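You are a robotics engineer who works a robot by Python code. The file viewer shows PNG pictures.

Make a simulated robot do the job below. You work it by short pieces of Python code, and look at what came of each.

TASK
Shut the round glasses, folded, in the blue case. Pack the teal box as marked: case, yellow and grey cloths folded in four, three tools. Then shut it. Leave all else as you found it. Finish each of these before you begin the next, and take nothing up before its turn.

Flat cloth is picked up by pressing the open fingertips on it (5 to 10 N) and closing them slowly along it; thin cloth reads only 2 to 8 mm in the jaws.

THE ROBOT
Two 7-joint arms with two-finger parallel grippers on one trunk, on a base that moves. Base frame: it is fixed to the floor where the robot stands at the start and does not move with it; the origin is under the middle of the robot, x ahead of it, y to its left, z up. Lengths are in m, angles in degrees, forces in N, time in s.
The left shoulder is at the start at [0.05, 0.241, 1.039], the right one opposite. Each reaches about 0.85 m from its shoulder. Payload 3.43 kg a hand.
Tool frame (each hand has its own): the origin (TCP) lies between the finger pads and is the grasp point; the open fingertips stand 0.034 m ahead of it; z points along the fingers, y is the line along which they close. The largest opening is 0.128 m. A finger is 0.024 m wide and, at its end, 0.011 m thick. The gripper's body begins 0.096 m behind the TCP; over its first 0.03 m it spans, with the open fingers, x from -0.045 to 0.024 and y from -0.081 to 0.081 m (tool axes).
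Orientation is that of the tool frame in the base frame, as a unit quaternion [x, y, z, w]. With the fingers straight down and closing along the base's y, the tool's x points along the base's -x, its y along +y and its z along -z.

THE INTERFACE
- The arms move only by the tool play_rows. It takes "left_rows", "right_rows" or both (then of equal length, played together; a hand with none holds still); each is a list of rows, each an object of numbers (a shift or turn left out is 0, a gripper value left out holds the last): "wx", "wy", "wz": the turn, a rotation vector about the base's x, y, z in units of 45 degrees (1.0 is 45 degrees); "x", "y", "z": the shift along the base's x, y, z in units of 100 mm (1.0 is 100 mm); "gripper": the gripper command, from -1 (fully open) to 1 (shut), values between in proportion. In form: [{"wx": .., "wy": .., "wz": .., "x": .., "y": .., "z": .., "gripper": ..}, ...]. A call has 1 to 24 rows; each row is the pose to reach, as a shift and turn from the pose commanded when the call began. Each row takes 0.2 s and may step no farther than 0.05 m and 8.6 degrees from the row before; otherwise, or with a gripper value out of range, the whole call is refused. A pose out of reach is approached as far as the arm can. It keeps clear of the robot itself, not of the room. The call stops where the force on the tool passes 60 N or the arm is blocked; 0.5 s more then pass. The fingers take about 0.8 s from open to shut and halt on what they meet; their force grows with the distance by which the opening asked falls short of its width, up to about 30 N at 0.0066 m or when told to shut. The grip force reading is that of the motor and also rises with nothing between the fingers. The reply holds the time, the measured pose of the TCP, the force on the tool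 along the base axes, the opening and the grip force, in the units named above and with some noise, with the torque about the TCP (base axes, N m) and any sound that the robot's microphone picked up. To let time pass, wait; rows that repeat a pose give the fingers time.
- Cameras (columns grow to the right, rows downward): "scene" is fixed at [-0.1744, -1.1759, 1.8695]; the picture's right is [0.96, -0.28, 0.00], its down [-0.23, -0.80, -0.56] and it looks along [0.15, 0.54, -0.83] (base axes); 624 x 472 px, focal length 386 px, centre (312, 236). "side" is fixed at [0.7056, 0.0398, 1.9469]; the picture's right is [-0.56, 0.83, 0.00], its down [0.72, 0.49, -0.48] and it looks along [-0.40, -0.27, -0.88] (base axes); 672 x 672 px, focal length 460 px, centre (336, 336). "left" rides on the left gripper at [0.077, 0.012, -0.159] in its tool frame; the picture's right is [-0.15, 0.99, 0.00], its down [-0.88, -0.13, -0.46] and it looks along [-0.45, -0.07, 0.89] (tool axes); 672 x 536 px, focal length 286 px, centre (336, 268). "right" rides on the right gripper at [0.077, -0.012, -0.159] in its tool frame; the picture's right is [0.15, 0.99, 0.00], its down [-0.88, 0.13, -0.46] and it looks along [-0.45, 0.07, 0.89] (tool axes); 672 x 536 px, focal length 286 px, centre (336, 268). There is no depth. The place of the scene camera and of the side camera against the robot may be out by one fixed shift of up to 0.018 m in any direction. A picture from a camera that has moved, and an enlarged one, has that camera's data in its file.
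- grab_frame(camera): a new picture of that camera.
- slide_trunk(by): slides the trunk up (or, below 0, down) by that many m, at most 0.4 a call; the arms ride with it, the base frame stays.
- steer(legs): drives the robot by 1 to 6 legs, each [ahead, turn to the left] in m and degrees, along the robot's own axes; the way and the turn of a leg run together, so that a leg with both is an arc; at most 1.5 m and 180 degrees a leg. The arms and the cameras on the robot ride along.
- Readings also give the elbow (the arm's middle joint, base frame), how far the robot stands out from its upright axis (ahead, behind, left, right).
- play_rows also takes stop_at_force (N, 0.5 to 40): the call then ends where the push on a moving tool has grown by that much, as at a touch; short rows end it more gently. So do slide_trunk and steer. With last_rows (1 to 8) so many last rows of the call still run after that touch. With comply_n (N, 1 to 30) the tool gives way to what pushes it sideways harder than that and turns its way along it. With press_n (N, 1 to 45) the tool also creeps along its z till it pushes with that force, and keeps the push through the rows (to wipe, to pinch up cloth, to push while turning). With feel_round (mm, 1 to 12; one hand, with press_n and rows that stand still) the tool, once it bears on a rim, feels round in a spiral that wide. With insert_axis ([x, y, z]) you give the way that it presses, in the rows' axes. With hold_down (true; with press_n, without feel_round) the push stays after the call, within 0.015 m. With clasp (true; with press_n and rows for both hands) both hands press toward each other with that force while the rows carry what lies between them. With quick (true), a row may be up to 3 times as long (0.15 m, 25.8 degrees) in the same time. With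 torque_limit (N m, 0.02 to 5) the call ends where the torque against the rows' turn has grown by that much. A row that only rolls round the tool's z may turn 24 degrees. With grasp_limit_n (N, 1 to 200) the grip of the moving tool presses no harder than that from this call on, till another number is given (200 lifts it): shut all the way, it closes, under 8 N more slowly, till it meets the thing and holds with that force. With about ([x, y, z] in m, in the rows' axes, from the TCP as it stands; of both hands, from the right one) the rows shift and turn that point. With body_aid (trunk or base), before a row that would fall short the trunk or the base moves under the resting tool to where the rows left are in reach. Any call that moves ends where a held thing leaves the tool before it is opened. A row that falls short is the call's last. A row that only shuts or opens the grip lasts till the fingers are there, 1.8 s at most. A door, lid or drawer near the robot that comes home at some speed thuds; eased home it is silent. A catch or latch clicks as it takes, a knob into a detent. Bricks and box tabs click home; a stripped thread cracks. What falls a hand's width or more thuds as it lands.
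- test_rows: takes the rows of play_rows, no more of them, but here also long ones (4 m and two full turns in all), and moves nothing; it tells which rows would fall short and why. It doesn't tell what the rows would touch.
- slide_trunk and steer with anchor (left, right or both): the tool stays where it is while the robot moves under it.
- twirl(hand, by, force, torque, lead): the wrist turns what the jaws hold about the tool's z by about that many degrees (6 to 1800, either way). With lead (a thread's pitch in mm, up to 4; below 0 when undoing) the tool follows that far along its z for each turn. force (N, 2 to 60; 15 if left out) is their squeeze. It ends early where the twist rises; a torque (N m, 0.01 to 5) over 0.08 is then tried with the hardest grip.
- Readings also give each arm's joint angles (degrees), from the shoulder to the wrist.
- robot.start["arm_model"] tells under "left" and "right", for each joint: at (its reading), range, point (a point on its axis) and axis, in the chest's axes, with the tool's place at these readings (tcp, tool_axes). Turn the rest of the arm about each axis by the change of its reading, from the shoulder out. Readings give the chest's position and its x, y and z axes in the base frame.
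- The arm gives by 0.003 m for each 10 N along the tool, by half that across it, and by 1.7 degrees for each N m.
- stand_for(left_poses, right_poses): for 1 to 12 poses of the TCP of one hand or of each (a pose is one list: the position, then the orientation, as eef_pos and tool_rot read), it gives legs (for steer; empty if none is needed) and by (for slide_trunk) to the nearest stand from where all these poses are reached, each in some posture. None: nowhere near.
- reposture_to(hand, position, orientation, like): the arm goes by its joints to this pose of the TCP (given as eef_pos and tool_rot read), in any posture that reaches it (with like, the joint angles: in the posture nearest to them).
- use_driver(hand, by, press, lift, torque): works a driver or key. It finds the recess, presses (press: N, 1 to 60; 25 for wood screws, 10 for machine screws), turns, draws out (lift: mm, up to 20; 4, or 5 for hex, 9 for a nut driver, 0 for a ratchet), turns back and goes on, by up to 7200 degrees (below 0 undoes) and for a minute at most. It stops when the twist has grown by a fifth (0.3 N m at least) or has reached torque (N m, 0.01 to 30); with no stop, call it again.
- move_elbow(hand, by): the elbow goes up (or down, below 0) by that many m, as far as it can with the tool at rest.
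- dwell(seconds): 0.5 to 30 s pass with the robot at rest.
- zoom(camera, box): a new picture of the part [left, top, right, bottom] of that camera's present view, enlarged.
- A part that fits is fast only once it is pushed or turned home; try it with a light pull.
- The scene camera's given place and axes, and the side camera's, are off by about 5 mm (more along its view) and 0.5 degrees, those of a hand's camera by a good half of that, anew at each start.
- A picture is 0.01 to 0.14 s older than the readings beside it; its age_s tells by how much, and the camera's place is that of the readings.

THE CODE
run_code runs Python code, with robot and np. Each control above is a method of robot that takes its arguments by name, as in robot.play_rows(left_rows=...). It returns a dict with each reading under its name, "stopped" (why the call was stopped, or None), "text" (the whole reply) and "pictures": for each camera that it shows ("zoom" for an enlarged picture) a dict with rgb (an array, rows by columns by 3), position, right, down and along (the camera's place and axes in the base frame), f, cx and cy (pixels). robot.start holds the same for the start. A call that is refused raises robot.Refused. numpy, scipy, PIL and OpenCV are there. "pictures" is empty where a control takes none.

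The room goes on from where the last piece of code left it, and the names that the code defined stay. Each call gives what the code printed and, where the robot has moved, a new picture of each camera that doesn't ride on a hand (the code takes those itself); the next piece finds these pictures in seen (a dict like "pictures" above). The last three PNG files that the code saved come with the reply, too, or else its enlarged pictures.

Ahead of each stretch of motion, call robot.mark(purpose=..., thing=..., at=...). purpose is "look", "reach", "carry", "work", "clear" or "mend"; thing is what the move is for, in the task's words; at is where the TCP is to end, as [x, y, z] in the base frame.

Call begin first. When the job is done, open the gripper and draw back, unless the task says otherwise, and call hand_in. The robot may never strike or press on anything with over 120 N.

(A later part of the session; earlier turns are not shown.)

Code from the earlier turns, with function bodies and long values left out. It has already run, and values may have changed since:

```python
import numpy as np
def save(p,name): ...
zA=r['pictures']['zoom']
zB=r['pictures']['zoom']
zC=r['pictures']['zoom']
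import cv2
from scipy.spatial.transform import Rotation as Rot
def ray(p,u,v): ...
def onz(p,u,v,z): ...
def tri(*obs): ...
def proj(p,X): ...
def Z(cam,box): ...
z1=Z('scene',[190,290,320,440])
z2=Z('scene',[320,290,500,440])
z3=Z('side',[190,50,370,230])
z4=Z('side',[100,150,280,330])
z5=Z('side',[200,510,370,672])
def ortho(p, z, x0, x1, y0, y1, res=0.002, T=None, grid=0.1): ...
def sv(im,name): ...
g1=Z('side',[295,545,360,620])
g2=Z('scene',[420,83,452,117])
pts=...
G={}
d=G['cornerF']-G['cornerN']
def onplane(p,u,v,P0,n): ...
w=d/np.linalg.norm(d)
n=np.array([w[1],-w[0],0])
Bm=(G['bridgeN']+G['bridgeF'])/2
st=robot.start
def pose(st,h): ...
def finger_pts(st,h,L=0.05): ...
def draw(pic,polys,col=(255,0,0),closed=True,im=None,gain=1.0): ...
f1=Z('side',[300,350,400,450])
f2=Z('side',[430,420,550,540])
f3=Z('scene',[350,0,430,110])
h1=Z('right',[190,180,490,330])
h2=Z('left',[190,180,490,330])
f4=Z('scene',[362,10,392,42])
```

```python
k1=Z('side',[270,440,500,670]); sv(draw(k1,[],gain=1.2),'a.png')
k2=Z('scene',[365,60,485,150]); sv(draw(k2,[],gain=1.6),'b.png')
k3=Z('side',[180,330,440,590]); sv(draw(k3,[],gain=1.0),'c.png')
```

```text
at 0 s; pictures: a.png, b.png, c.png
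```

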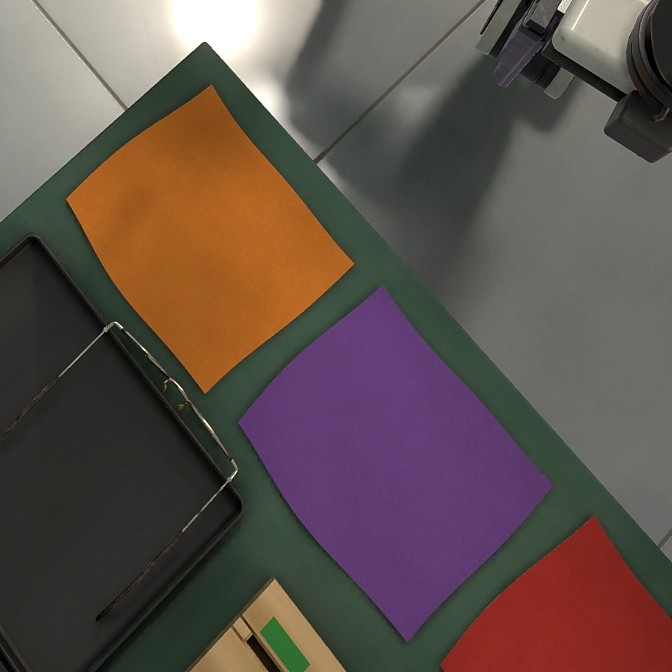

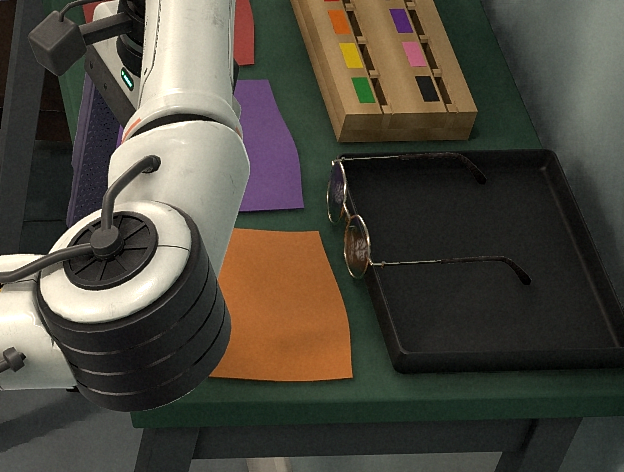

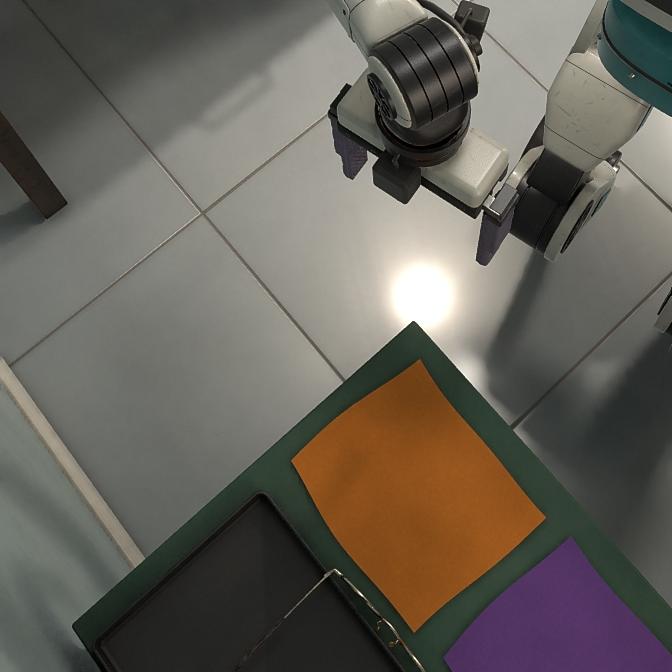

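```python
from scipy.optimize import least_squares
CAMS=['scene','side','left','right']
CORR={c:np.zeros(6) for c in CAMS}; SHIFT=np.zeros(3)
def meta(p): return {k:(np.array(p[k],float) if k in('position','right','down','along') else p[k]) for k in('position','right','down','along','f','cx','cy')}
def fix(p,c,corr=None,shift=None):
    corr=CORR[c] if corr is None else corr; shift=SHIFT if shift is None else shift
    q=dict(p); raw=p.get('raw') or meta(p); q['raw']=raw; q['cam']=c
    M=np.stack([raw['right'],raw['down'],raw['along']],1)
    q['position']=raw['position']+M@corr[:3]+(shift if c in('scene','side') else 0)
    M2=M@Rot.from_rotvec(corr[3:]).as_matrix()
    q['right'],q['down'],q['along']=M2.T
    return q
OBS=[]; KNOWN={}; ZK={}
def ob(pid,c,p,u,v,s=1.5): OBS.append((pid,c,p.get('raw') or meta(p),u,v,s))
def tp(st,h,q):
    p,R=pose(st,h); return p+R.apply(q)
def known(pid,X,s=0.0008): KNOWN[pid]=(np.array(X,float),s)
known('Rm',tp(st,'right',[0,-.064,.034])); known('Rp',tp(st,'right',[0,.064,.034]))
known('Lm',tp(st,'left',[0,-.064,.034])); known('Lp',tp(st,'left',[0,.064,.034])); known('Lmo',tp(st,'left',[0,-.074,.034]),0.0015)
ob('Rm','right',h1,119,210); ob('Rp','right',h1,511.5,264); ob('Lm','left',h2,126,260); ob('Lp','left',h2,521.5,205)
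ob('Rm','side',f1,128.5,308.5,2); ob('Lp','side',f2,428,470,2); ob('Lp','scene',f3,162,171); ob('Lmo','scene',f3,213,255)
ob('o1','right',h1,394,288); ob('o1','side',k1,212,85)
ob('o2','right',h1,289,460); ob('o2','side',k1,66,200); ob('o2','scene',k2,353,377); ob('o2','left',h2,48,444)
ob('o3','left',h2,234,307); ob('o3','side',k1,354,264)
ob('o4','left',h2,216,460); ob('o4','side',k1,206,394); ob('o4','scene',k2,318,231)
ob('p1','left',h2,269,302); ob('p1','side',k1,384,285)
ob('p2','left',h2,509,325); ob('p2','side',k1,553,486)
ob('p3','side',k1,238,422); ob('p3','scene',k2,303,207)
ob('p4','side',k1,408,642); ob('p4','scene',k2,268,80)
ob('r1','left',h2,554,322); ob('r1','side',k1,595,516)
ob('t1','right',h1,377,77); ob('t1','left',h2,218,80); ZK['t1']=0.0
Rr=robot.grab_frame(camera='right')['pictures']['right']
ob('t2','right',Rr,199.5,100,1.0); ob('t2','side',k3,203,212); ZK['t2']=0.0
for k,(a,b) in pts.items(): ob(k,'scene',g2,*a,3); ob(k,'side',g1,*b,3)
for k,a,b in [('bfl',(199,66),(539,492)),('bl1',(63,407),(290,71)),('bl2',(435,393),(74,178)),('bbl',(168,364),(366,353)),('bbr',(447,354),(179,460))]:
    ob(k,'scene',z1,*a,2); ob(k,'side',z3,*b,2)
for k,a,b in [('gc1',(402,70),(281,539)),('gc2',(541,60),(140,636)),('gc3',(585,201),(55,533)),('gc4',(436,212),(195,441)),('ot',(265,174),(364,368))]:
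    ob(k,'scene',z2,*a); ob(k,'side',z4,*b)
PTS={}
def bundle(verbose=True):
    global SHIFT
    ids=sorted({o[0] for o in OBS}); ix={k:i for i,k in enumerate(ids)}
    X0=[]
    for k in ids:
        if k in KNOWN: X0.append(KNOWN[k][0])
        elif k in PTS: X0.append(PTS[k])
        else: X0.append(tri(*[(fix(o[2],o[1]),o[3],o[4]) for o in OBS if o[0]==k])[0])
    x0=np.concatenate([CORR[c] for c in CAMS]+[SHIFT,np.ravel(X0)])
    sig={'f':np.array([.004,.004,.007]+[np.radians(.4)]*3),'h':np.array([.0025,.0025,.004]+[np.radians(.25)]*3)}
    def res(x,det=False):
        r=[]; P=x[27:].reshape(-1,3); D=[]
        for k,c,p,u,v,s in OBS:
            i=CAMS.index(c); e=proj(fix(p,c,x[6*i:6*i+6],x[24:27]),P[ix[k]])-[u,v]; r+=list(e/s); D.append((k,c,e))
        if det: return D
        for i,c in enumerate(CAMS): r+=list(x[6*i:6*i+6]/sig['f' if i<2 else 'h'])
        r+=list(x[24:27]/0.01)
        for k,(X,s) in KNOWN.items():
            if k in ix: r+=list((P[ix[k]]-X)/s)
        for k,z in ZK.items(): r.append((P[ix[k]][2]-z)/0.001)
        return np.array(r)
    s=least_squares(res,x0,x_scale=0.003,loss='soft_l1',f_scale=2,max_nfev=25)
    for i,c in enumerate(CAMS): CORR[c]=s.x[6*i:6*i+6].copy()
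    SHIFT=s.x[24:27].copy()
    for k in ids: PTS[k]=s.x[27:].reshape(-1,3)[ix[k]].copy()
    if verbose:
        print('shift',SHIFT)
        for c in CAMS: print(c,CORR[c][:3]*1000,np.degrees(CORR[c][3:]))
        print('large:',[(k,c,np.round(e,1)) for k,c,e in res(s.x,True) if np.abs(e).max()>2.5])
bundle()
for k in PTS: print(k,PTS[k])
```

```text
shift [ 0.0069 -0.0026 -0.0083]
scene [ 1.0135 -0.6458  6.7176] [-0.1556 -0.0921  0.2143]
side [-1.2213 -1.1471  1.769 ] [ 0.0079 -0.2022  0.0821]
left [2.9912 2.4332 0.0106] [-0.0697 -0.1143  0.4048]
right [ 2.1836  0.6411 -0.3059] [-0.036   0.1762 -0.2023]
large: [('o2', 'side', array([0.3, 4.2])), ('o2', 'left', array([-44.2,  -4.4]))]
Lm [0.4125 0.09   1.0177]
Lmo [0.4118 0.0809 1.0171]
Lp [0.4128 0.2191 1.0177]
Rm [ 0.4127 -0.22    0.9447]
Rp [ 0.4121 -0.0912  0.9448]
bbl [-0.3677 -0.9202  0.8009]
bbr [-0.1492 -0.9755  0.8012]
bfl [-0.3052 -0.6711  0.801 ]
bl1 [-0.3847 -0.9867  1.0496]
bl2 [-0.166  -1.0418  1.0502]
bridgeF [0.6965 0.0155 0.8292]
bridgeN [ 0.692  -0.0036  0.8291]
cornerF [0.7119 0.0685 0.8285]
cornerN [ 0.684  -0.0591  0.8287]
gc1 [ 0.3309 -0.8367  0.7477]
gc2 [ 0.4645 -0.8648  0.7482]
gc3 [ 0.4331 -0.9983  0.7472]
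gc4 [ 0.2984 -0.9698  0.7477]
hingeF [0.7207 0.0676 0.83  ]
hingeN [ 0.6923 -0.0625  0.8295]
o1 [ 0.4933 -0.1006  0.8032]
o2 [ 0.6359 -0.1446  0.7986]
o3 [0.5441 0.0684 0.799 ]
o4 [0.6844 0.0229 0.7992]
ot [ 0.1607 -0.8967  0.7569]
p1 [0.5439 0.095  0.7994]
p2 [0.5909 0.2666 0.7967]
p3 [0.6863 0.0537 0.8006]
p4 [0.7326 0.2252 0.8002]
r1 [0.5911 0.2991 0.8003]
sleeveN [ 0.7376 -0.0717  0.8297]
t1 [ 0.4832 -0.0543 -0.    ]
t2 [ 0.341  -0.6396 -0.    ]
at 0 s; pictures: none, as the robot has not moved
```

```python
OBS[:]=[o for o in OBS if not(o[0]=='o2' and o[1]=='left')]
bundle()
for k in ['bridgeN','bridgeF','hingeN','hingeF','o1','o2','o3','o4','p1','p2','p3','p4','r1','gc1','gc2','gc3','gc4']: print(k,PTS[k])
AM=robot.start['arm_model']
def fk(h,q,full=False):
    m=AM[h]; R=np.eye(3); t=np.zeros(3); P=[]
    for i in range(7):
        a=np.array(m['axis'][i]); a=a/np.linalg.norm(a); p=np.array(m['point'][i])
        P.append(R@p+t)
        Ri=Rot.from_rotvec(a*np.radians(q[i]-m['at'][i])).as_matrix()
        t=t+R@(p-Ri@p); R=R@Ri
    tcp=R@np.array(m['tcp'])+t; Rt=R@np.array(m['tool_axes']).T
    return (tcp,Rt,np.array(P)) if full else (tcp,Rt)
def ik(h,p,R,q0,w=0.0005):
    lo,hi=np.array(AM[h]['range']).T; q0=np.clip(np.array(q0,float),lo+1.1,hi-1.1)
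    def f(q):
        t,Rt=fk(h,q); return np.r_[(t-p)*10,Rot.from_matrix(Rt@R.T).as_rotvec(),w*(q-q0)]
    s=least_squares(f,q0,bounds=(lo+1,hi-1)); r=f(s.x)
    return s.x,np.linalg.norm(r[:3])/10,np.degrees(np.linalg.norm(r[3:6]))
for h in('left','right'):
    t,R,P=fk(h,AM[h]['at'],True); print(h,np.linalg.norm(P[3]-P[1]),np.linalg.norm(P[5]-P[3]),np.linalg.norm(t-P[5]))
    t,R,P=fk(h,[90,0,0,2,0,0,0],True); print(np.linalg.norm(P[5]-P[1]))
```

```text
shift [ 0.0069 -0.0032 -0.0083]
scene [ 0.679  -0.8335  7.6748] [-0.1294 -0.1064  0.2527]
side [-1.741  -1.2439  1.6233] [ 0.0005 -0.1351  0.0751]
left [2.8981 2.4479 1.0494] [-0.104  -0.0141  0.0034]
right [2.3257 0.3155 0.2587] [-0.0533  0.0901 -0.078 ]
large: []
bridgeN [ 0.6916 -0.0035  0.8291]
bridgeF [0.6962 0.0156 0.8292]
hingeN [ 0.6918 -0.0624  0.8294]
hingeF [0.7204 0.0677 0.83  ]
o1 [ 0.4931 -0.1009  0.8033]
o2 [ 0.6333 -0.1462  0.8006]
o3 [0.5441 0.0691 0.8006]
o4 [0.6844 0.0237 0.7991]
p1 [0.5438 0.0956 0.8008]
p2 [0.5905 0.2672 0.7962]
p3 [0.6859 0.0539 0.8006]
p4 [0.7323 0.2253 0.8002]
r1 [0.5907 0.2997 0.7995]
gc1 [ 0.3302 -0.8362  0.7475]
gc2 [ 0.4637 -0.8643  0.7479]
gc3 [ 0.4323 -0.9978  0.7469]
gc4 [ 0.2976 -0.9693  0.7475]
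left 0.31062725250692347 0.3007233612475093 0.2360002754235681
0.6106444436951753
right 0.3107265035364702 0.30067557266928086 0.2360001059321796
0.6107017515654376
at 0 s; pictures: none, as the robot has not moved
```

```python
def U(v): v=np.array(v,float); return v/np.linalg.norm(v)
def Rzx(z,x):
    z=U(z); x=np.array(x,float); x=U(x-(x@z)*z); return Rot.from_matrix(np.stack([x,np.cross(z,x),z],1))
def yawv(a): a=np.radians(a); return np.array([np.cos(a),np.sin(a),0.])
EZ=np.array([0,0,1.])
def Rz(a): return Rot.from_euler('z',a,degrees=True)
def chest_ik(h,p,R,base,q0,zc=1.0395):
    Rb=Rz(base[2]); pl=Rb.inv().apply(np.array(p)-[base[0],base[1],zc]); q,e,a=ik(h,pl,(Rb.inv()*R).as_matrix(),q0)
    return q,e,a,Rb.apply(fk(h,q,True)[2][3])+[base[0],base[1],zc]
base=(0.139,-0.015,-12)
GY=-12.3
qL=AM['left']['at']; qR=AM['right']['at']
Bm=(PTS['bridgeN']+PTS['bridgeF'])/2
RA0=Rzx(-EZ,yawv(GY-90))
r=chest_ik('left',Bm+[0,0,.026],RA0,base,qL); print(r); qL=r[0]
for tilt in (40,):
  for yw in (-12,-30):
    F=yawv(yw); L=yawv(yw+90); t=np.radians(tilt)
    gf=-L*np.cos(t)+EZ*np.sin(t); gu=L*np.sin(t)+EZ*np.cos(t)
    H=np.array([0.60,0.0,0.96])
    print(tilt,yw,'A',chest_ik('left',H+.026*gu,Rzx(-gu,F),base,qL))
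    for w,d in((.085,.07),(-.085,.07),(0,.025)): print('  fold',chest_ik('left',H+.026*gu+w*F-d*gf,Rzx(-gu,F),base,qL))
    print('B',chest_ik('right',H+.036*F-.009*gu+.026*gf,Rzx(-gf,-F),base,qR))
```

```text
(array([ 119.4037,   17.8424, -129.2843,   76.9757,  -54.2058,   71.4316,
        -47.1892]), np.float64(3.146800820321303e-05), np.float64(0.08707351292394731), array([0.5163, 0.2334, 1.1757]))
40 -12 A (array([ 144.0618,   42.2471, -142.1531,  101.2595,  -15.9878,   56.1679,
         19.9946]), np.float64(4.597664982572e-05), np.float64(0.09101689419336854), array([0.4285, 0.3738, 1.2227]))
  fold (array([ 125.8259,   41.0668, -135.4151,   78.599 ,  -19.2599,   65.5611,
         10.0866]), np.float64(2.4260038999280596e-05), np.float64(0.05650889283621751), array([0.479 , 0.3567, 1.1702]))
  fold (array([ 151.2875,   65.7487, -146.    ,  120.9997,  -35.8431,   57.5263,
         29.6338]), np.float64(8.602678870924222e-05), np.float64(0.15157154900640551), array([0.3747, 0.4657, 1.1522]))
  fold (array([ 143.2869,   45.0122, -143.7753,  101.819 ,  -17.7579,   56.3331,
         17.9195]), np.float64(4.720558299046351e-05), np.float64(0.0915943869731672), array([0.4276, 0.3858, 1.2123]))
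B (array([  95.1038,   24.85  ,  -82.2174,   88.5209,  -61.8415,   55.3965,
       -121.1535]), np.float64(1.771496581324365e-05), np.float64(0.03646224053443197), array([ 0.3964, -0.4311,  1.068 ]))
40 -30 A (array([ 132.8127,   38.5465, -132.8199,   87.9023,  -16.4653,   72.3791,
          5.9305]), np.float64(2.8440310133207264e-05), np.float64(0.051975301960029474), array([0.4654, 0.3479, 1.2005]))
  fold (array([ 113.8514,   29.2676, -125.4866,   57.0628,  -19.691 ,   83.828 ,
         -3.3358]), np.float64(2.187549564183998e-05), np.float64(0.051460651829107314), array([0.5202, 0.2909, 1.1415]))
  fold (array([ 141.4332,   55.6789, -143.5493,  103.8976,  -24.6176,   71.0716,
          2.6795]), np.float64(4.987858918927983e-05), np.float64(0.07533282851755091), array([0.4148, 0.4278, 1.1738]))
  fold (array([ 131.0407,   40.2269, -133.692 ,   86.9299,  -17.784 ,   72.9635,
          3.4514]), np.float64(2.7324204962009636e-05), np.float64(0.04964170038374586), array([0.4677, 0.3551, 1.1906]))
B (array([100.2306,  30.2939, -87.1832, 104.7162, -82.6558,  45.5664,
       -85.7122]), np.float64(3.700370748296475e-05), np.float64(0.10233609186996415), array([ 0.3761, -0.4542,  1.0898]))
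at 0 s; pictures: none, as the robot has not moved
```

```python
from scipy.spatial.transform import Slerp
ST=dict(robot.start); GW={'left':0.128,'right':0.128}
def upd(r):
    global ST
    if 'left_eef_pos' in r or 'right_eef_pos' in r: ST={**ST,**{k:v for k,v in r.items() if k!='pictures'}}
    return r
def P_(h): return pose(ST,h)[0]
def R_(h): return pose(ST,h)[1]
def show(hs=('left','right')):
    print('t',ST['t'],'stopped',ST.get('stopped'),'base',ST['robot x, y, heading'],'chest z',ST['chest position'][2])
    for h in hs: print(h,ST[h+'_eef_pos'],'z',R_(h).as_matrix()[:,2].round(3),'x',R_(h).as_matrix()[:,0].round(3),'w',ST[h+'_width'],'gf',ST[h+'_grip_force'],'F',ST[h+'_force'],'q',ST[h+'_joint angles'])
def dense(h,wps,blend=0.03,start=None):
    p,R=start or pose(ST,h); w=GW[h]; K=[(p,R,w)]
    for wp in wps:
        wp=list(wp)+[None]*(3-len(wp))
        p=np.array(wp[0],float) if wp[0] is not None else p; R=wp[1] if wp[1] is not None else R; w=wp[2] if wp[2] is not None else w
        K.append((p,R,w))
    def lerp(a,b,t): return (a[0]+(b[0]-a[0])*t, Rot.from_rotvec((b[1]*a[1].inv()).as_rotvec()*t)*a[1], a[2]+(b[2]-a[2])*t)
    L=[max(np.linalg.norm(K[i+1][0]-K[i][0]),1e-6) for i in range(len(K)-1)]
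    D=[K[0]]; cur=K[0]
    for i in range(1,len(K)):
        if i<len(K)-1 and blend>0:
            a=lerp(K[i],K[i-1],min(0.5,blend/L[i-1])); b=lerp(K[i],K[i+1],min(0.5,blend/L[i]))
            D+=[lerp(cur,a,t) for t in np.linspace(0,1,21)[1:]]
            D+=[lerp(lerp(a,K[i],t),lerp(K[i],b,t),t) for t in np.linspace(0,1,13)[1:]]; cur=b
        else:
            D+=[lerp(cur,K[i],t) for t in np.linspace(0,1,21)[1:]]; cur=K[i]
    return D,lerp
def cost(D,v,w):
    s=[0]
    for a,b in zip(D,D[1:]): s.append(s[-1]+max(np.linalg.norm(b[0]-a[0])/v,np.degrees((b[1]*a[1].inv()).magnitude())/w,abs(b[2]-a[2])/0.04,1e-9))
    return np.array(s)
def prof(N,ease=True):
    sp=np.ones(N)
    if ease and N>=4: sp[0]=0.55; sp[-1]=0.4; sp[-2]=0.8
    elif ease and N>=2: sp[-1]=0.6
    return np.cumsum(sp)/sp.sum()
def plan(paths,v=0.04,w=7.5,blend=0.03,N=None,ease=True,starts={}):
    Ds={h:dense(h,wps,blend,starts.get(h)) for h,wps in paths.items()}; Ss={h:cost(Ds[h][0],v,w) for h in Ds}
    if N is None:
        S=max(s[-1] for s in Ss.values()); N=max(1,int(np.ceil(S)))
        while N>1 and np.diff(np.r_[0,prof(N,ease)]).max()*S>1.06: N+=1
    out={}
    for h,(D,lerp) in Ds.items():
        s=Ss[h]; o=[]
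        for t in prof(N,ease)*s[-1]:
            i=min(max(np.searchsorted(s,t),1),len(s)-1); o.append(lerp(D[i-1],D[i],min(1,(t-s[i-1])/(s[i]-s[i-1]))))
        out[h]=o
    return out
def torows(seq,p0,R0):
    rows=[]
    for p,R,w in seq:
        d=(p-p0)*10; r=np.degrees((R*R0.inv()).as_rotvec())/45
        rows.append(dict(x=float(d[0]),y=float(d[1]),z=float(d[2]),wx=float(r[0]),wy=float(r[1]),wz=float(r[2]),gripper=float(np.clip(1-2*w/0.128,-1,1))))
    return rows
def test(paths,**k):
    pl=plan(paths,**k); a={}
    for h,seq in pl.items():
        if len(seq)>24: seq=[seq[i] for i in np.linspace(0,len(seq)-1,24).round().astype(int)]
        a[h+'_rows']=torows(seq,*pose(ST,h))
    r=robot.test_rows(**a); print('test',len(list(pl.values())[0]),'rows:',r['text']); return r
def tail(r):
    return [l for l in r['text'].split('\n') if not any(l.startswith(k) for k in('t:','left_','right_','trunk travel','robot x','stands out','chest '))]
def play(pl,hold=0,starts={},**kw):
    pl={h:list(s)+[s[-1]]*hold for h,s in pl.items()}
    N=len(list(pl.values())[0]); nc=int(np.ceil(N/24)); cuts=np.linspace(0,N,nc+1).round().astype(int)
    ref={h:(starts.get(h) or pose(ST,h)) for h in pl}
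    for a,b in zip(cuts,cuts[1:]):
        r=upd(robot.play_rows(**{h+'_rows':torows(s[a:b],*ref[h]) for h,s in pl.items()},**kw))
        for h,s in pl.items(): GW[h]=s[b-1][2]; ref[h]=s[b-1][:2]; CMD[h]=s[b-1][:2]
        t=tail(r)
        if r['stopped'] or len(t)>1: print('>>',r['stopped'],t)
        if r['stopped']: break
    return r
CMD={}
def go(paths,v=0.04,w=7.5,blend=0.03,N=None,ease=True,hold=0,starts={},**kw):
    return play(plan(paths,v,w,blend,N,ease,starts),hold,starts,**kw)
def grip(h,w,n=1,**kw):
    r=upd(robot.play_rows(**{h+'_rows':[dict(gripper=float(np.clip(1-2*w/0.128,-1,1)))]*n},**kw)); GW[h]=w
    t=tail(r)
    if r['stopped'] or len(t)>1: print('>>',r['stopped'],t)
    return r
def mark(purpose,thing,at): robot.mark(purpose=purpose,thing=thing,at=[float(a) for a in at])
def Zf(cam,box): return fix(Z(cam,[int(round(b)) for b in box]),cam)
def Gf(cam): return fix(robot.grab_frame(camera=cam)['pictures'][cam],cam)
SZ={'scene':(624,472),'side':(672,672),'left':(672,536),'right':(672,536)}
def Zat(cam,X,half):
    p=Gf(cam); u,v=proj(p,X); d=(np.array(X)-p['position'])@p['along']; hx=half*p['f']/d; W_,H_=SZ[cam]; hy=hx*H_/W_
    hx=min(hx,W_/2); hy=min(hy,H_/2); u=np.clip(u,hx,W_-hx); v=np.clip(v,hy,H_-hy)
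    return Zf(cam,[u-hx,v-hy,u+hx,v+hy])

pre=Bm+[0,0,0.034+0.05]
mark('reach','round glasses',pre)
r=upd(robot.steer(legs=[[0.14,-12]])); print(tail(r)); show()
test({'left':[(pre+[0,0,0.04],RA0,0.034),(pre,)]})
```

```text
[]
t 1.7 stopped None base [0.1403, -0.0146, -11.8] chest z 1.0395
left [0.574, 0.0516, 1.0519] z [-0.002  0.    -1.   ] x [-0.979  0.205  0.002] w 0.128 gf 0.1 F [-0.3, 0.5, 0.3] q [136.7, 33.0, -106.9, 93.3, -51.2, 98.3, -122.7]
right [0.5095, -0.2516, 0.9788] z [ 0.002 -0.    -1.   ] x [-0.978  0.207 -0.002] w 0.128 gf 0.0 F [0.7, -0.6, -0.2] q [119.2, 38.3, -94.3, 103.0, -64.5, 98.2, -114.3]
test 14 rows: every row is in reach
at 2 s; pictures: scene, side
```

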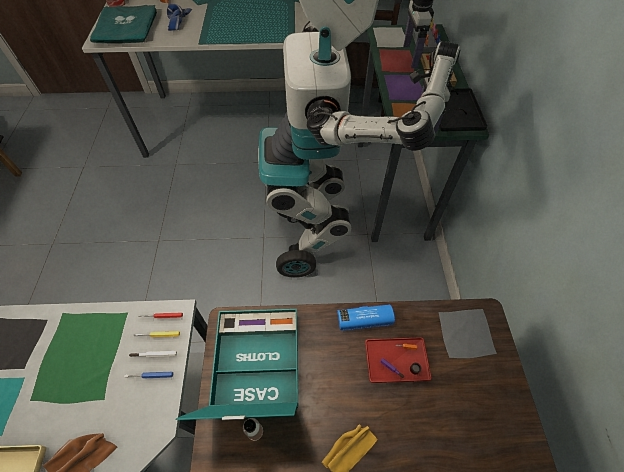

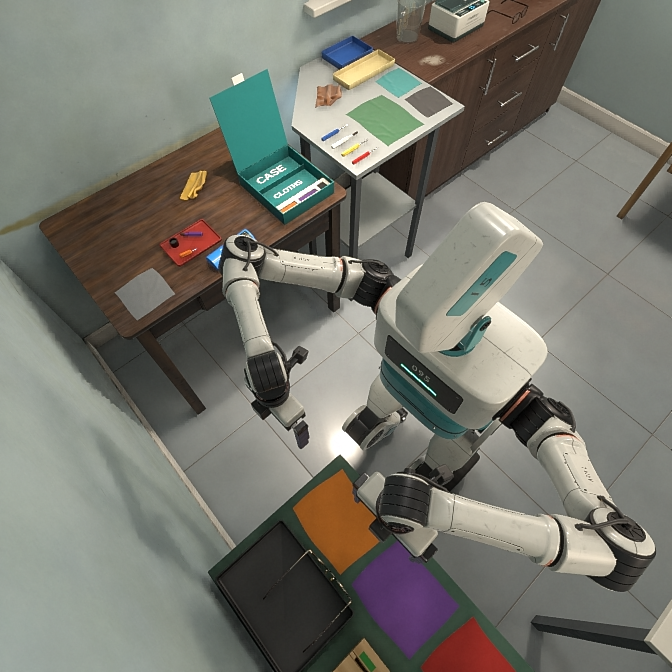

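```python
LA0=Zf('left',[0,0,672,400]); RA_0=Zf('right',[0,0,672,400])
pre=Bm+[0,0,0.034+0.035]
mark('reach','round glasses',pre)
go({'left':[(pre+[0,0,0.05],RA0,0.030),(pre,)]},blend=0.04); show(['left'])
L1=Gf('left'); 
gl=[np.array([PTS[k] for k in('sleeveN','hingeN','cornerN','bridgeN','bridgeF','cornerF','hingeF')])]
sv(draw(L1,gl,closed=False,im=draw(L1,finger_pts(ST,'left'),col=(0,255,255),gain=1.3)),'a.png')
L1z=Zat('left',Bm,0.075); sv(draw(L1z,[p for p in gl[0]],gain=1.5),'b.png')
sv(LA0['rgb'],'c.png')
```

```text
t 4.9 stopped None base [0.1408, -0.0147, -11.9] chest z 1.04
left [0.6946, 0.0056, 0.8979] z [-0.003  0.003 -1.   ] x [-0.214 -0.977 -0.003] w 0.0301 gf 0.2 F [-1.1, 0.3, -0.6] q [121.3, 18.2, -125.1, 74.2, -54.2, 78.1, -47.7]
at 5 s; pictures: scene, side, a.png, b.png, c.png
```

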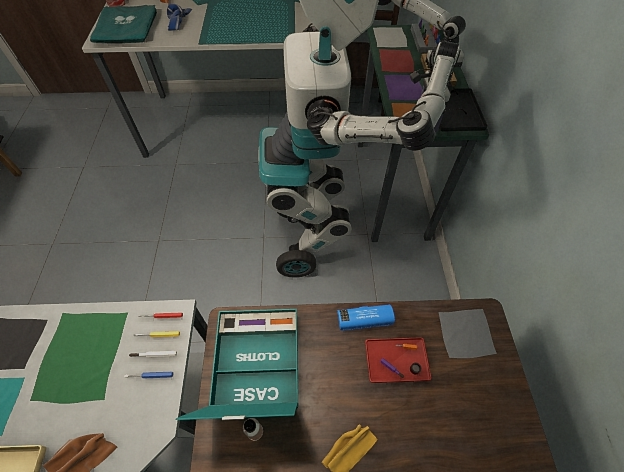

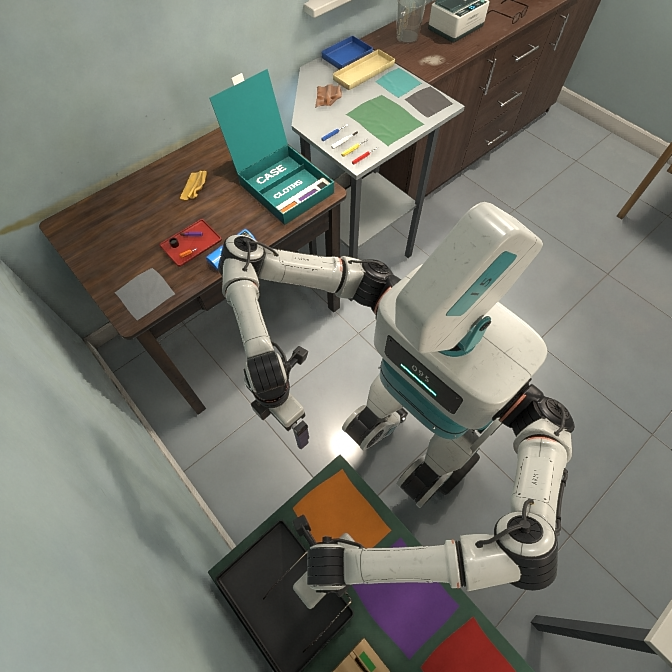

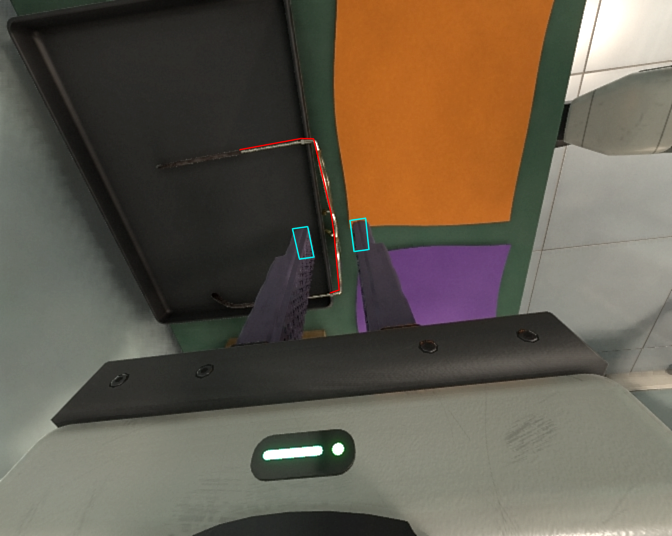

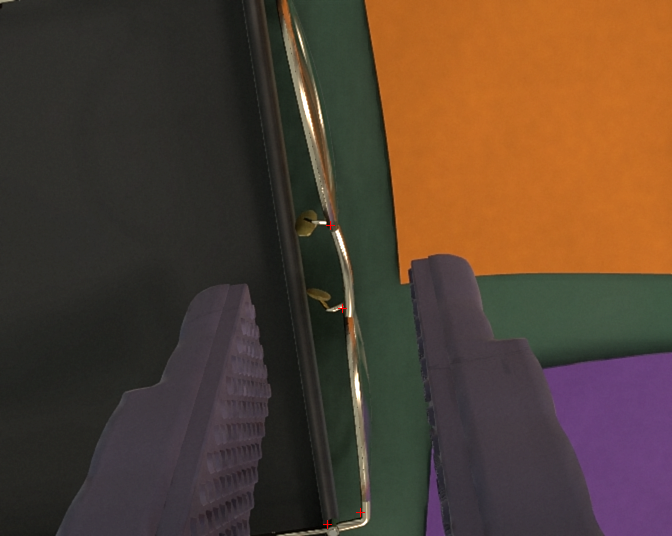

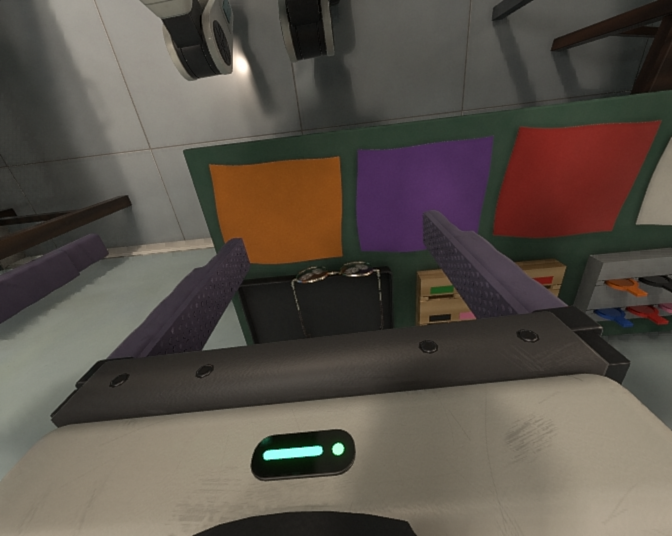

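```python
ob('bridgeN','left',L1z,336,229,2); ob('bridgeF','left',L1z,350,317,2); ob('hingeF','left',L1z,334,531,2); ob('cornerF','left',L1z,367,521,2); ob('o4','left',L1z,401,283,2)
ob('o3','left',L1,510.5,221.5,0.8); ob('p1','left',L1,510.5,245,0.8)
for k,uv in dict(o1=(210,164),o3=(341,156),o4=(342,257),p1=(357,150),p2=(493,137),p3=(360,251),r1=(519,128)).items(): ob(k,'left',LA0,*uv,1.0)
bundle()
for k in ['bridgeN','bridgeF','hingeN','hingeF','cornerN','cornerF','o1','o2','o3','o4','p1','p2','p3','p4']: print(k,PTS[k])
L1z=fix(L1z,'left'); g1=fix(g1,'side'); g2=fix(g2,'scene')
print('pad N',tri((L1z,306,223),(g1,323,248)),'pad F',tri((L1z,319,295),(g1,372,307)))
print('padarm',tri((L1z,330,309),(g1,386,305)))
print('tray rim', tri((fix(zA,'scene'),215,393),(fix(z5,'side'),320,73)),tri((fix(k2,'scene'),622,350),(fix(z5,'side'),64,310),(fix(L1,'left'),10,21)))
sv(np.clip(RA_0['rgb']*1.3,0,255).astype('uint8'),'a.png')
```

```text
shift [ 0.0063 -0.0027 -0.0098]
scene [ 0.8117 -0.8026  9.1275] [-0.0664 -0.0546  0.1454]
side [-1.621  -1.4804  1.7345] [ 0.0039 -0.161   0.0139]
left [2.3073 2.1169 0.308 ] [-0.0491  0.0488 -0.1848]
right [2.5199 0.2927 0.1694] [-0.0297  0.1316 -0.134 ]
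large: []
bridgeN [ 0.6908 -0.0033  0.8304]
bridgeF [0.6952 0.0164 0.8309]
hingeN [ 0.691  -0.0617  0.8308]
hingeF [0.7191 0.0683 0.8319]
cornerN [ 0.6827 -0.0583  0.8301]
cornerF [0.7105 0.0692 0.8305]
o1 [ 0.4925 -0.1002  0.803 ]
o2 [ 0.6326 -0.1455  0.8015]
o3 [0.5427 0.0698 0.8028]
o4 [0.6838 0.0239 0.8004]
p1 [0.5434 0.0953 0.8006]
p2 [0.5896 0.2674 0.7959]
p3 [0.6848 0.0538 0.8024]
p4 [0.7311 0.2253 0.8021]
pad N (array([ 0.698 , -0.004 ,  0.8189]), [6.470124591231294e-05, 6.470124591227655e-05]) pad F (array([0.7016, 0.013 , 0.8197]), [5.935004305667833e-05, 5.935004305676254e-05])
padarm (array([0.6996, 0.0155, 0.8246]), [0.00010622868428004026, 0.00010622868428018269])
tray rim (array([ 0.6679, -0.1494,  0.8114]), [0.0014604452691336436, 0.0014604452691334227]) (array([ 0.8397, -0.1904,  0.8173]), [0.006003678109857098, 0.0037243937115791275, 0.0034005484833982244])
at 5 s; pictures: a.png
```

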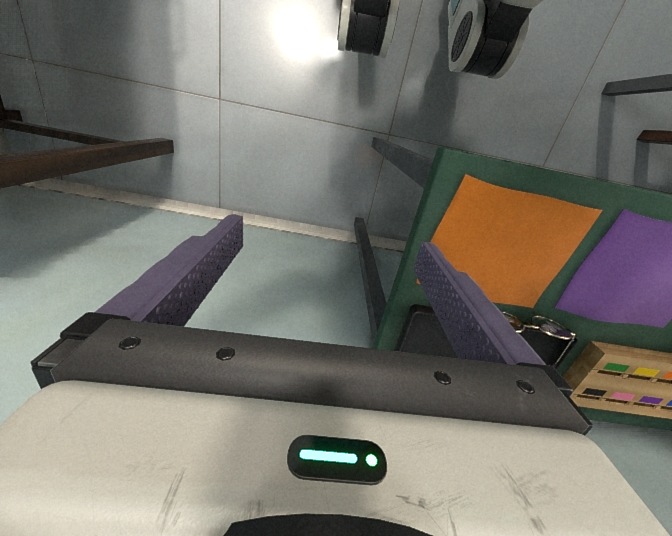

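```python
Bm=(PTS['bridgeN']+PTS['bridgeF'])/2
gp=Bm-0.0007*yawv(GY); gp[2]=0.8245+0.034
mark('reach','round glasses',gp)
go({'left':[(gp,RA0,0.024)]},v=0.015)
grip('left',0.0,1,grasp_limit_n=14); show(['left'])
L2=Zat('left',Bm,0.10); sv(draw(L2,[PTS[k] for k in('hingeN','cornerN','bridgeN','bridgeF','cornerF','hingeF')],gain=1.5),'a.png')
```

```text
t 7.4 stopped None base [0.1408, -0.0147, -11.9] chest z 1.04
left [0.6922, 0.0069, 0.8588] z [ 0.003 -0.003 -1.   ] x [-0.209 -0.978  0.003] w 0.0022 gf 29.7 F [-0.3, 0.9, 0.9] q [118.4, 19.3, -126.2, 77.8, -57.0, 72.9, -45.4]
at 7 s; pictures: scene, side, a.png
```

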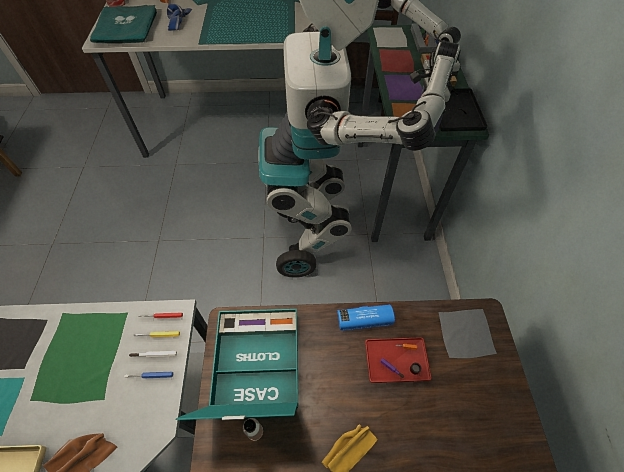

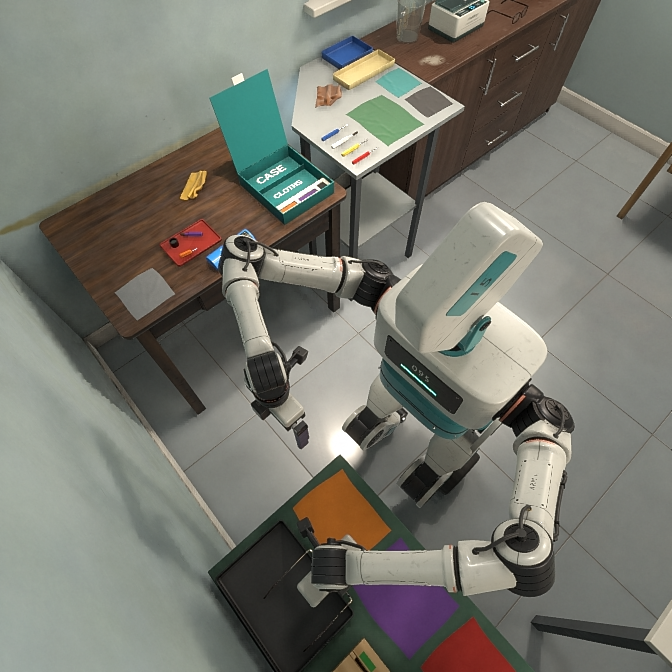

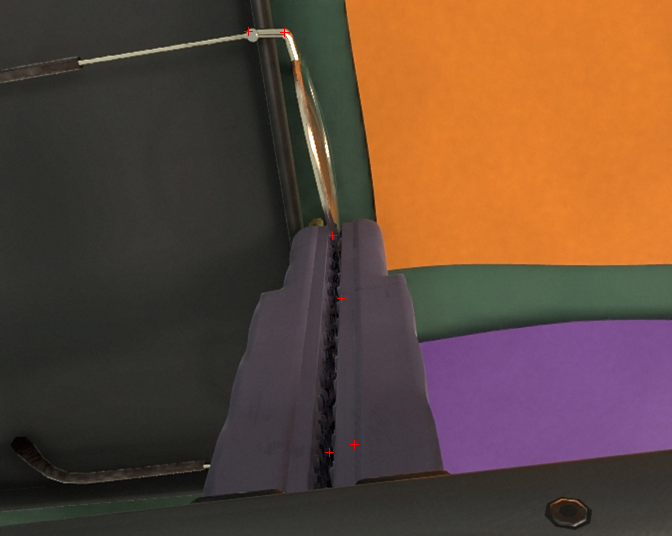

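```python
pA,RA=pose(ST,'left')
GL_in_A={k:RA.inv().apply(PTS[k]-pA) for k in('hingeN','cornerN','bridgeN','bridgeF','cornerF','hingeF','sleeveN')}
yw=-22; t=np.radians(40); F=yawv(yw); L=yawv(yw+90)
gf=-L*np.cos(t)+EZ*np.sin(t); gu=L*np.sin(t)+EZ*np.cos(t)
H=np.array([0.61,0.0,0.965]); RA1=Rzx(-gu,F); RB1=Rzx(-gf,-F)
pA1=H+0.028*gu; pB0=H+0.0355*F-0.008*gu+(0.034+0.03)*gf
paths={'left':[(pA+[0,0,0.06],RA0),(pA1,RA1)],'right':[(pB0+0.05*gf,RB1,0.068),(pB0,)]}
test(paths)
mark('carry','round glasses',pA1)
go(paths,v=0.035,w=6.5); show()
```

```text
test 14 rows: every row is in reach
>> None ["left joints allow a turn about the tool's z of: [210.0, -160.0]", "right joints allow a turn about the tool's z of: [340.0, -70.0]"]
t 11.1 stopped None base [0.1408, -0.0147, -11.9] chest z 1.0404
left [0.6172, 0.0167, 0.9861] z [-0.244 -0.594 -0.766] x [ 0.926 -0.377 -0.003] w 0.0022 gf 15.3 F [-0.9, -1.2, -1.1] q [129.6, 44.0, -124.6, 90.5, -24.8, 69.7, 18.3]
right [0.623, -0.0636, 1.0003] z [ 0.288  0.71  -0.642] x [-0.928  0.372 -0.004] w 0.0694 gf 0.1 F [0.0, 2.8, 1.2] q [101.4, 32.1, -84.6, 97.4, -66.0, 51.4, -106.9]
at 11 s; pictures: scene, side
```

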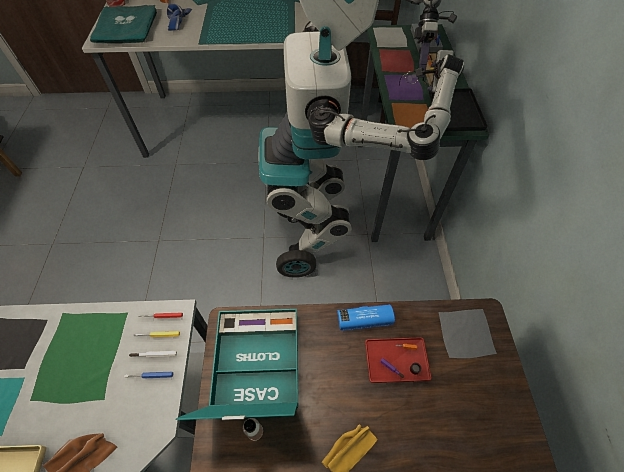

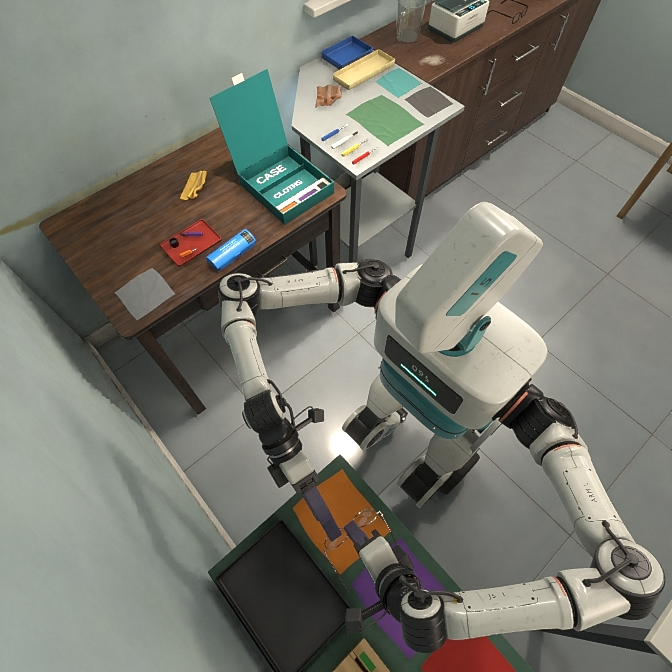

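```python
pA,RA=pose(ST,'left'); GLw={k:pA+RA.apply(v) for k,v in GL_in_A.items()}
m1=Zat('right',H,0.10); sv(draw(m1,list(GLw.values()),im=draw(m1,finger_pts(ST,'right')+finger_pts(ST,'left'),col=(0,255,255),gain=1.3)),'a.png')
m2=Zat('left',H-0.04*gf,0.12); sv(draw(m2,list(GLw.values()),im=draw(m2,finger_pts(ST,'right'),col=(0,255,255),gain=1.3)),'b.png')
m3=Zat('side',H,0.11); sv(draw(m3,list(GLw.values()),im=draw(m3,finger_pts(ST,'right')+finger_pts(ST,'left'),col=(0,255,255),gain=1.3)),'c.png')
```

```text
at 11 s; pictures: a.png, b.png, c.png
```

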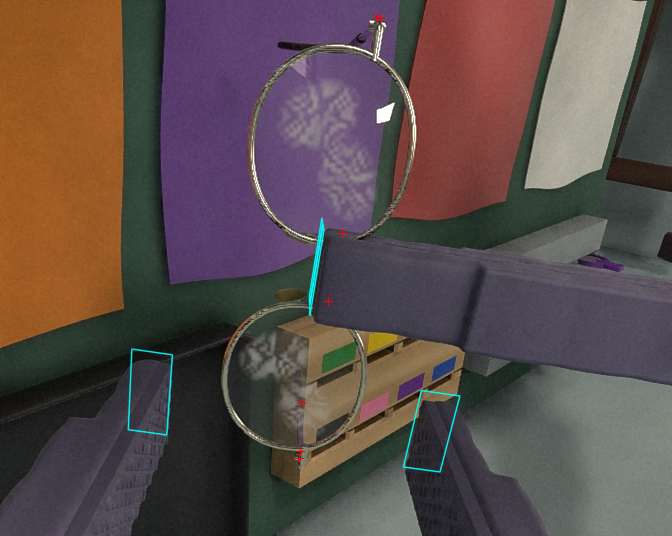

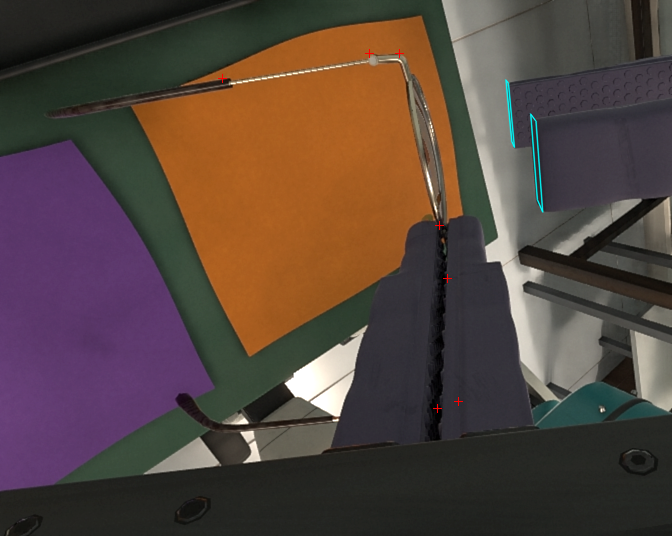

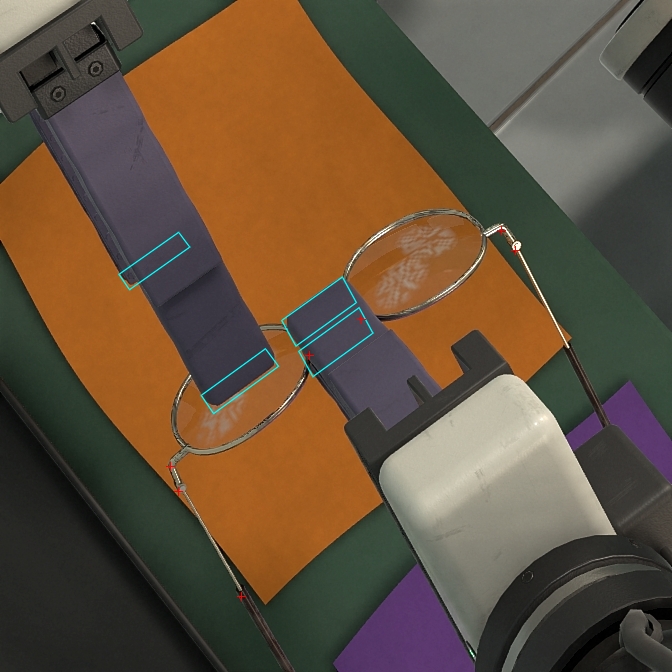

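```python
ob('h1N','left',m2,374,61,2); ob('h1N','side',m3,182,488,2)
ob('h1F','right',m1,361,38,2); ob('h1F','side',m3,517,246,2)
ob('c1N','left',m2,402,59,2); ob('c1N','side',m3,172,463,2)
ob('s1N','left',m2,230,83,2); ob('s1N','side',m3,243,593,2)
ob('c1F','right',m1,380,23,2); ob('c1F','side',m3,502,228,2)
bundle()
for k in('h1N','h1F','c1N','c1F','s1N'):
    d=PTS[k]-H; print(k,'w %.4f u %.4f f %.4f'%(d@F,d@gu,d@gf))
m1=fix(m1,'right'); m3=fix(m3,'side')
for nm,pic,L_ in(('right',m1,[(223,375),(367,385),(300,303),(292,450),(240,328),(345,430),(245,432),(250,150),(415,135),(335,46)]),('side',m3,[(173,420),(205,453),(260,435),(300,392),(265,326),(186,385)])):
    for uv in L_:
        d=onplane(pic,*uv,H-0.002*gf,gf)-H; print(nm,uv,'w %.4f u %.4f'%(d@F,d@gu))
```

```text
shift [ 0.0074 -0.0024 -0.009 ]
scene [ 0.2117 -1.0188  7.9355] [-0.1168 -0.0817  0.1667]
side [-2.1922 -0.9146  1.601 ] [ 0.0975 -0.1259 -0.0041]
left [ 2.3818  1.8292 -0.3586] [-0.0599  0.0183 -0.1516]
right [ 2.93   -0.0535 -3.3125] [-0.0085  0.0928 -0.1009]
large: [('h1F', 'right', array([ 1. , -4.9])), ('h1F', 'side', array([-10.9,   3.2]))]
h1N w 0.0660 u 0.0001 f -0.0126
h1F w -0.0635 u -0.0028 f -0.0140
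c1N w 0.0650 u -0.0020 f -0.0043
c1F w -0.0654 u 0.0009 f -0.0037
s1N w 0.0661 u 0.0013 f -0.0573
right (223, 375) w 0.0381 u -0.0304
right (367, 385) w 0.0344 u 0.0167
right (300, 303) w 0.0111 u -0.0091
right (292, 450) w 0.0613 u -0.0042
right (240, 328) w 0.0218 u -0.0267
right (345, 430) w 0.0512 u 0.0124
right (245, 432) w 0.0571 u -0.0209
right (250, 150) w -0.0297 u -0.0296
right (415, 135) w -0.0406 u 0.0159
right (335, 46) w -0.0585 u -0.0101
side (173, 420) w 0.0577 u -0.0168
side (205, 453) w 0.0549 u 0.0068
side (260, 435) w 0.0377 u 0.0158
side (300, 392) w 0.0198 u 0.0102
side (265, 326) w 0.0162 u -0.0290
side (186, 385) w 0.0481 u -0.0281
at 11 s; pictures: none, as the robot has not moved
```

```python
OBS[:]=[o for o in OBS if o[0]!='h1F']; bundle()
m1=fix(m1,'right'); m3=fix(m3,'side')
for uv in [(223,375),(367,385),(300,303),(292,450)]:
    d=onplane(m1,*uv,H-0.002*gf,gf)-H; print(uv,'w %.4f u %.4f'%(d@F,d@gu))
ws=[(onplane(m1,*uv,H-0.002*gf,gf)-H) for uv in [(223,375),(367,385),(300,303),(292,450)]]
uc=(ws[0]@gu+ws[1]@gu)/2; wc=(ws[2]@F+ws[3]@F)/2; print(uc,wc)
pB1=H+wc*F+uc*gu+(0.034-0.009)*gf
test({'right':[(pB1,RB1,0.060)]},v=0.015)
mark('reach','round glasses',pB1)
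go({'right':[(pB1,RB1,0.060)]},v=0.015); show()
m1=Zat('right',H,0.10); sv(draw(m1,[],gain=1.3),'a.png')
m2=Zat('left',H-0.02*gf+0.02*F,0.08); sv(draw(m2,[],gain=1.3),'b.png')
```

```text
shift [ 0.0065 -0.0023 -0.0094]
scene [ 0.6097 -0.8993  8.4952] [-0.0953 -0.061   0.1561]
side [-1.7603 -1.2615  1.7679] [ 0.041  -0.1617  0.0189]
left [ 2.4277  1.8742 -0.1495] [-0.0658  0.0215 -0.1622]
right [ 2.7321  0.0912 -1.3476] [-0.0229  0.1089 -0.1256]
large: []
(223, 375) w 0.0386 u -0.0303
(367, 385) w 0.0349 u 0.0165
(300, 303) w 0.0118 u -0.0091
(292, 450) w 0.0616 u -0.0043
-0.006892515011474747 0.036735039849976496
test 3 rows: every row is in reach
t 12.1 stopped None base [0.1408, -0.0147, -11.9] chest z 1.0394
left [0.6169, 0.0164, 0.9866] z [-0.245 -0.594 -0.766] x [ 0.925 -0.379 -0.002] w 0.0022 gf 15.8 F [-1.5, -1.8, -1.7] q [129.7, 43.9, -124.5, 90.5, -24.8, 69.9, 18.3]
right [0.6349, -0.0357, 0.9756] z [ 0.29   0.708 -0.644] x [-0.925  0.38   0.002] w 0.0602 gf 0.1 F [-0.1, 2.7, 3.1] q [100.6, 27.3, -87.9, 95.1, -68.3, 47.3, -105.1]
at 12 s; pictures: scene, side, a.png, b.png
```

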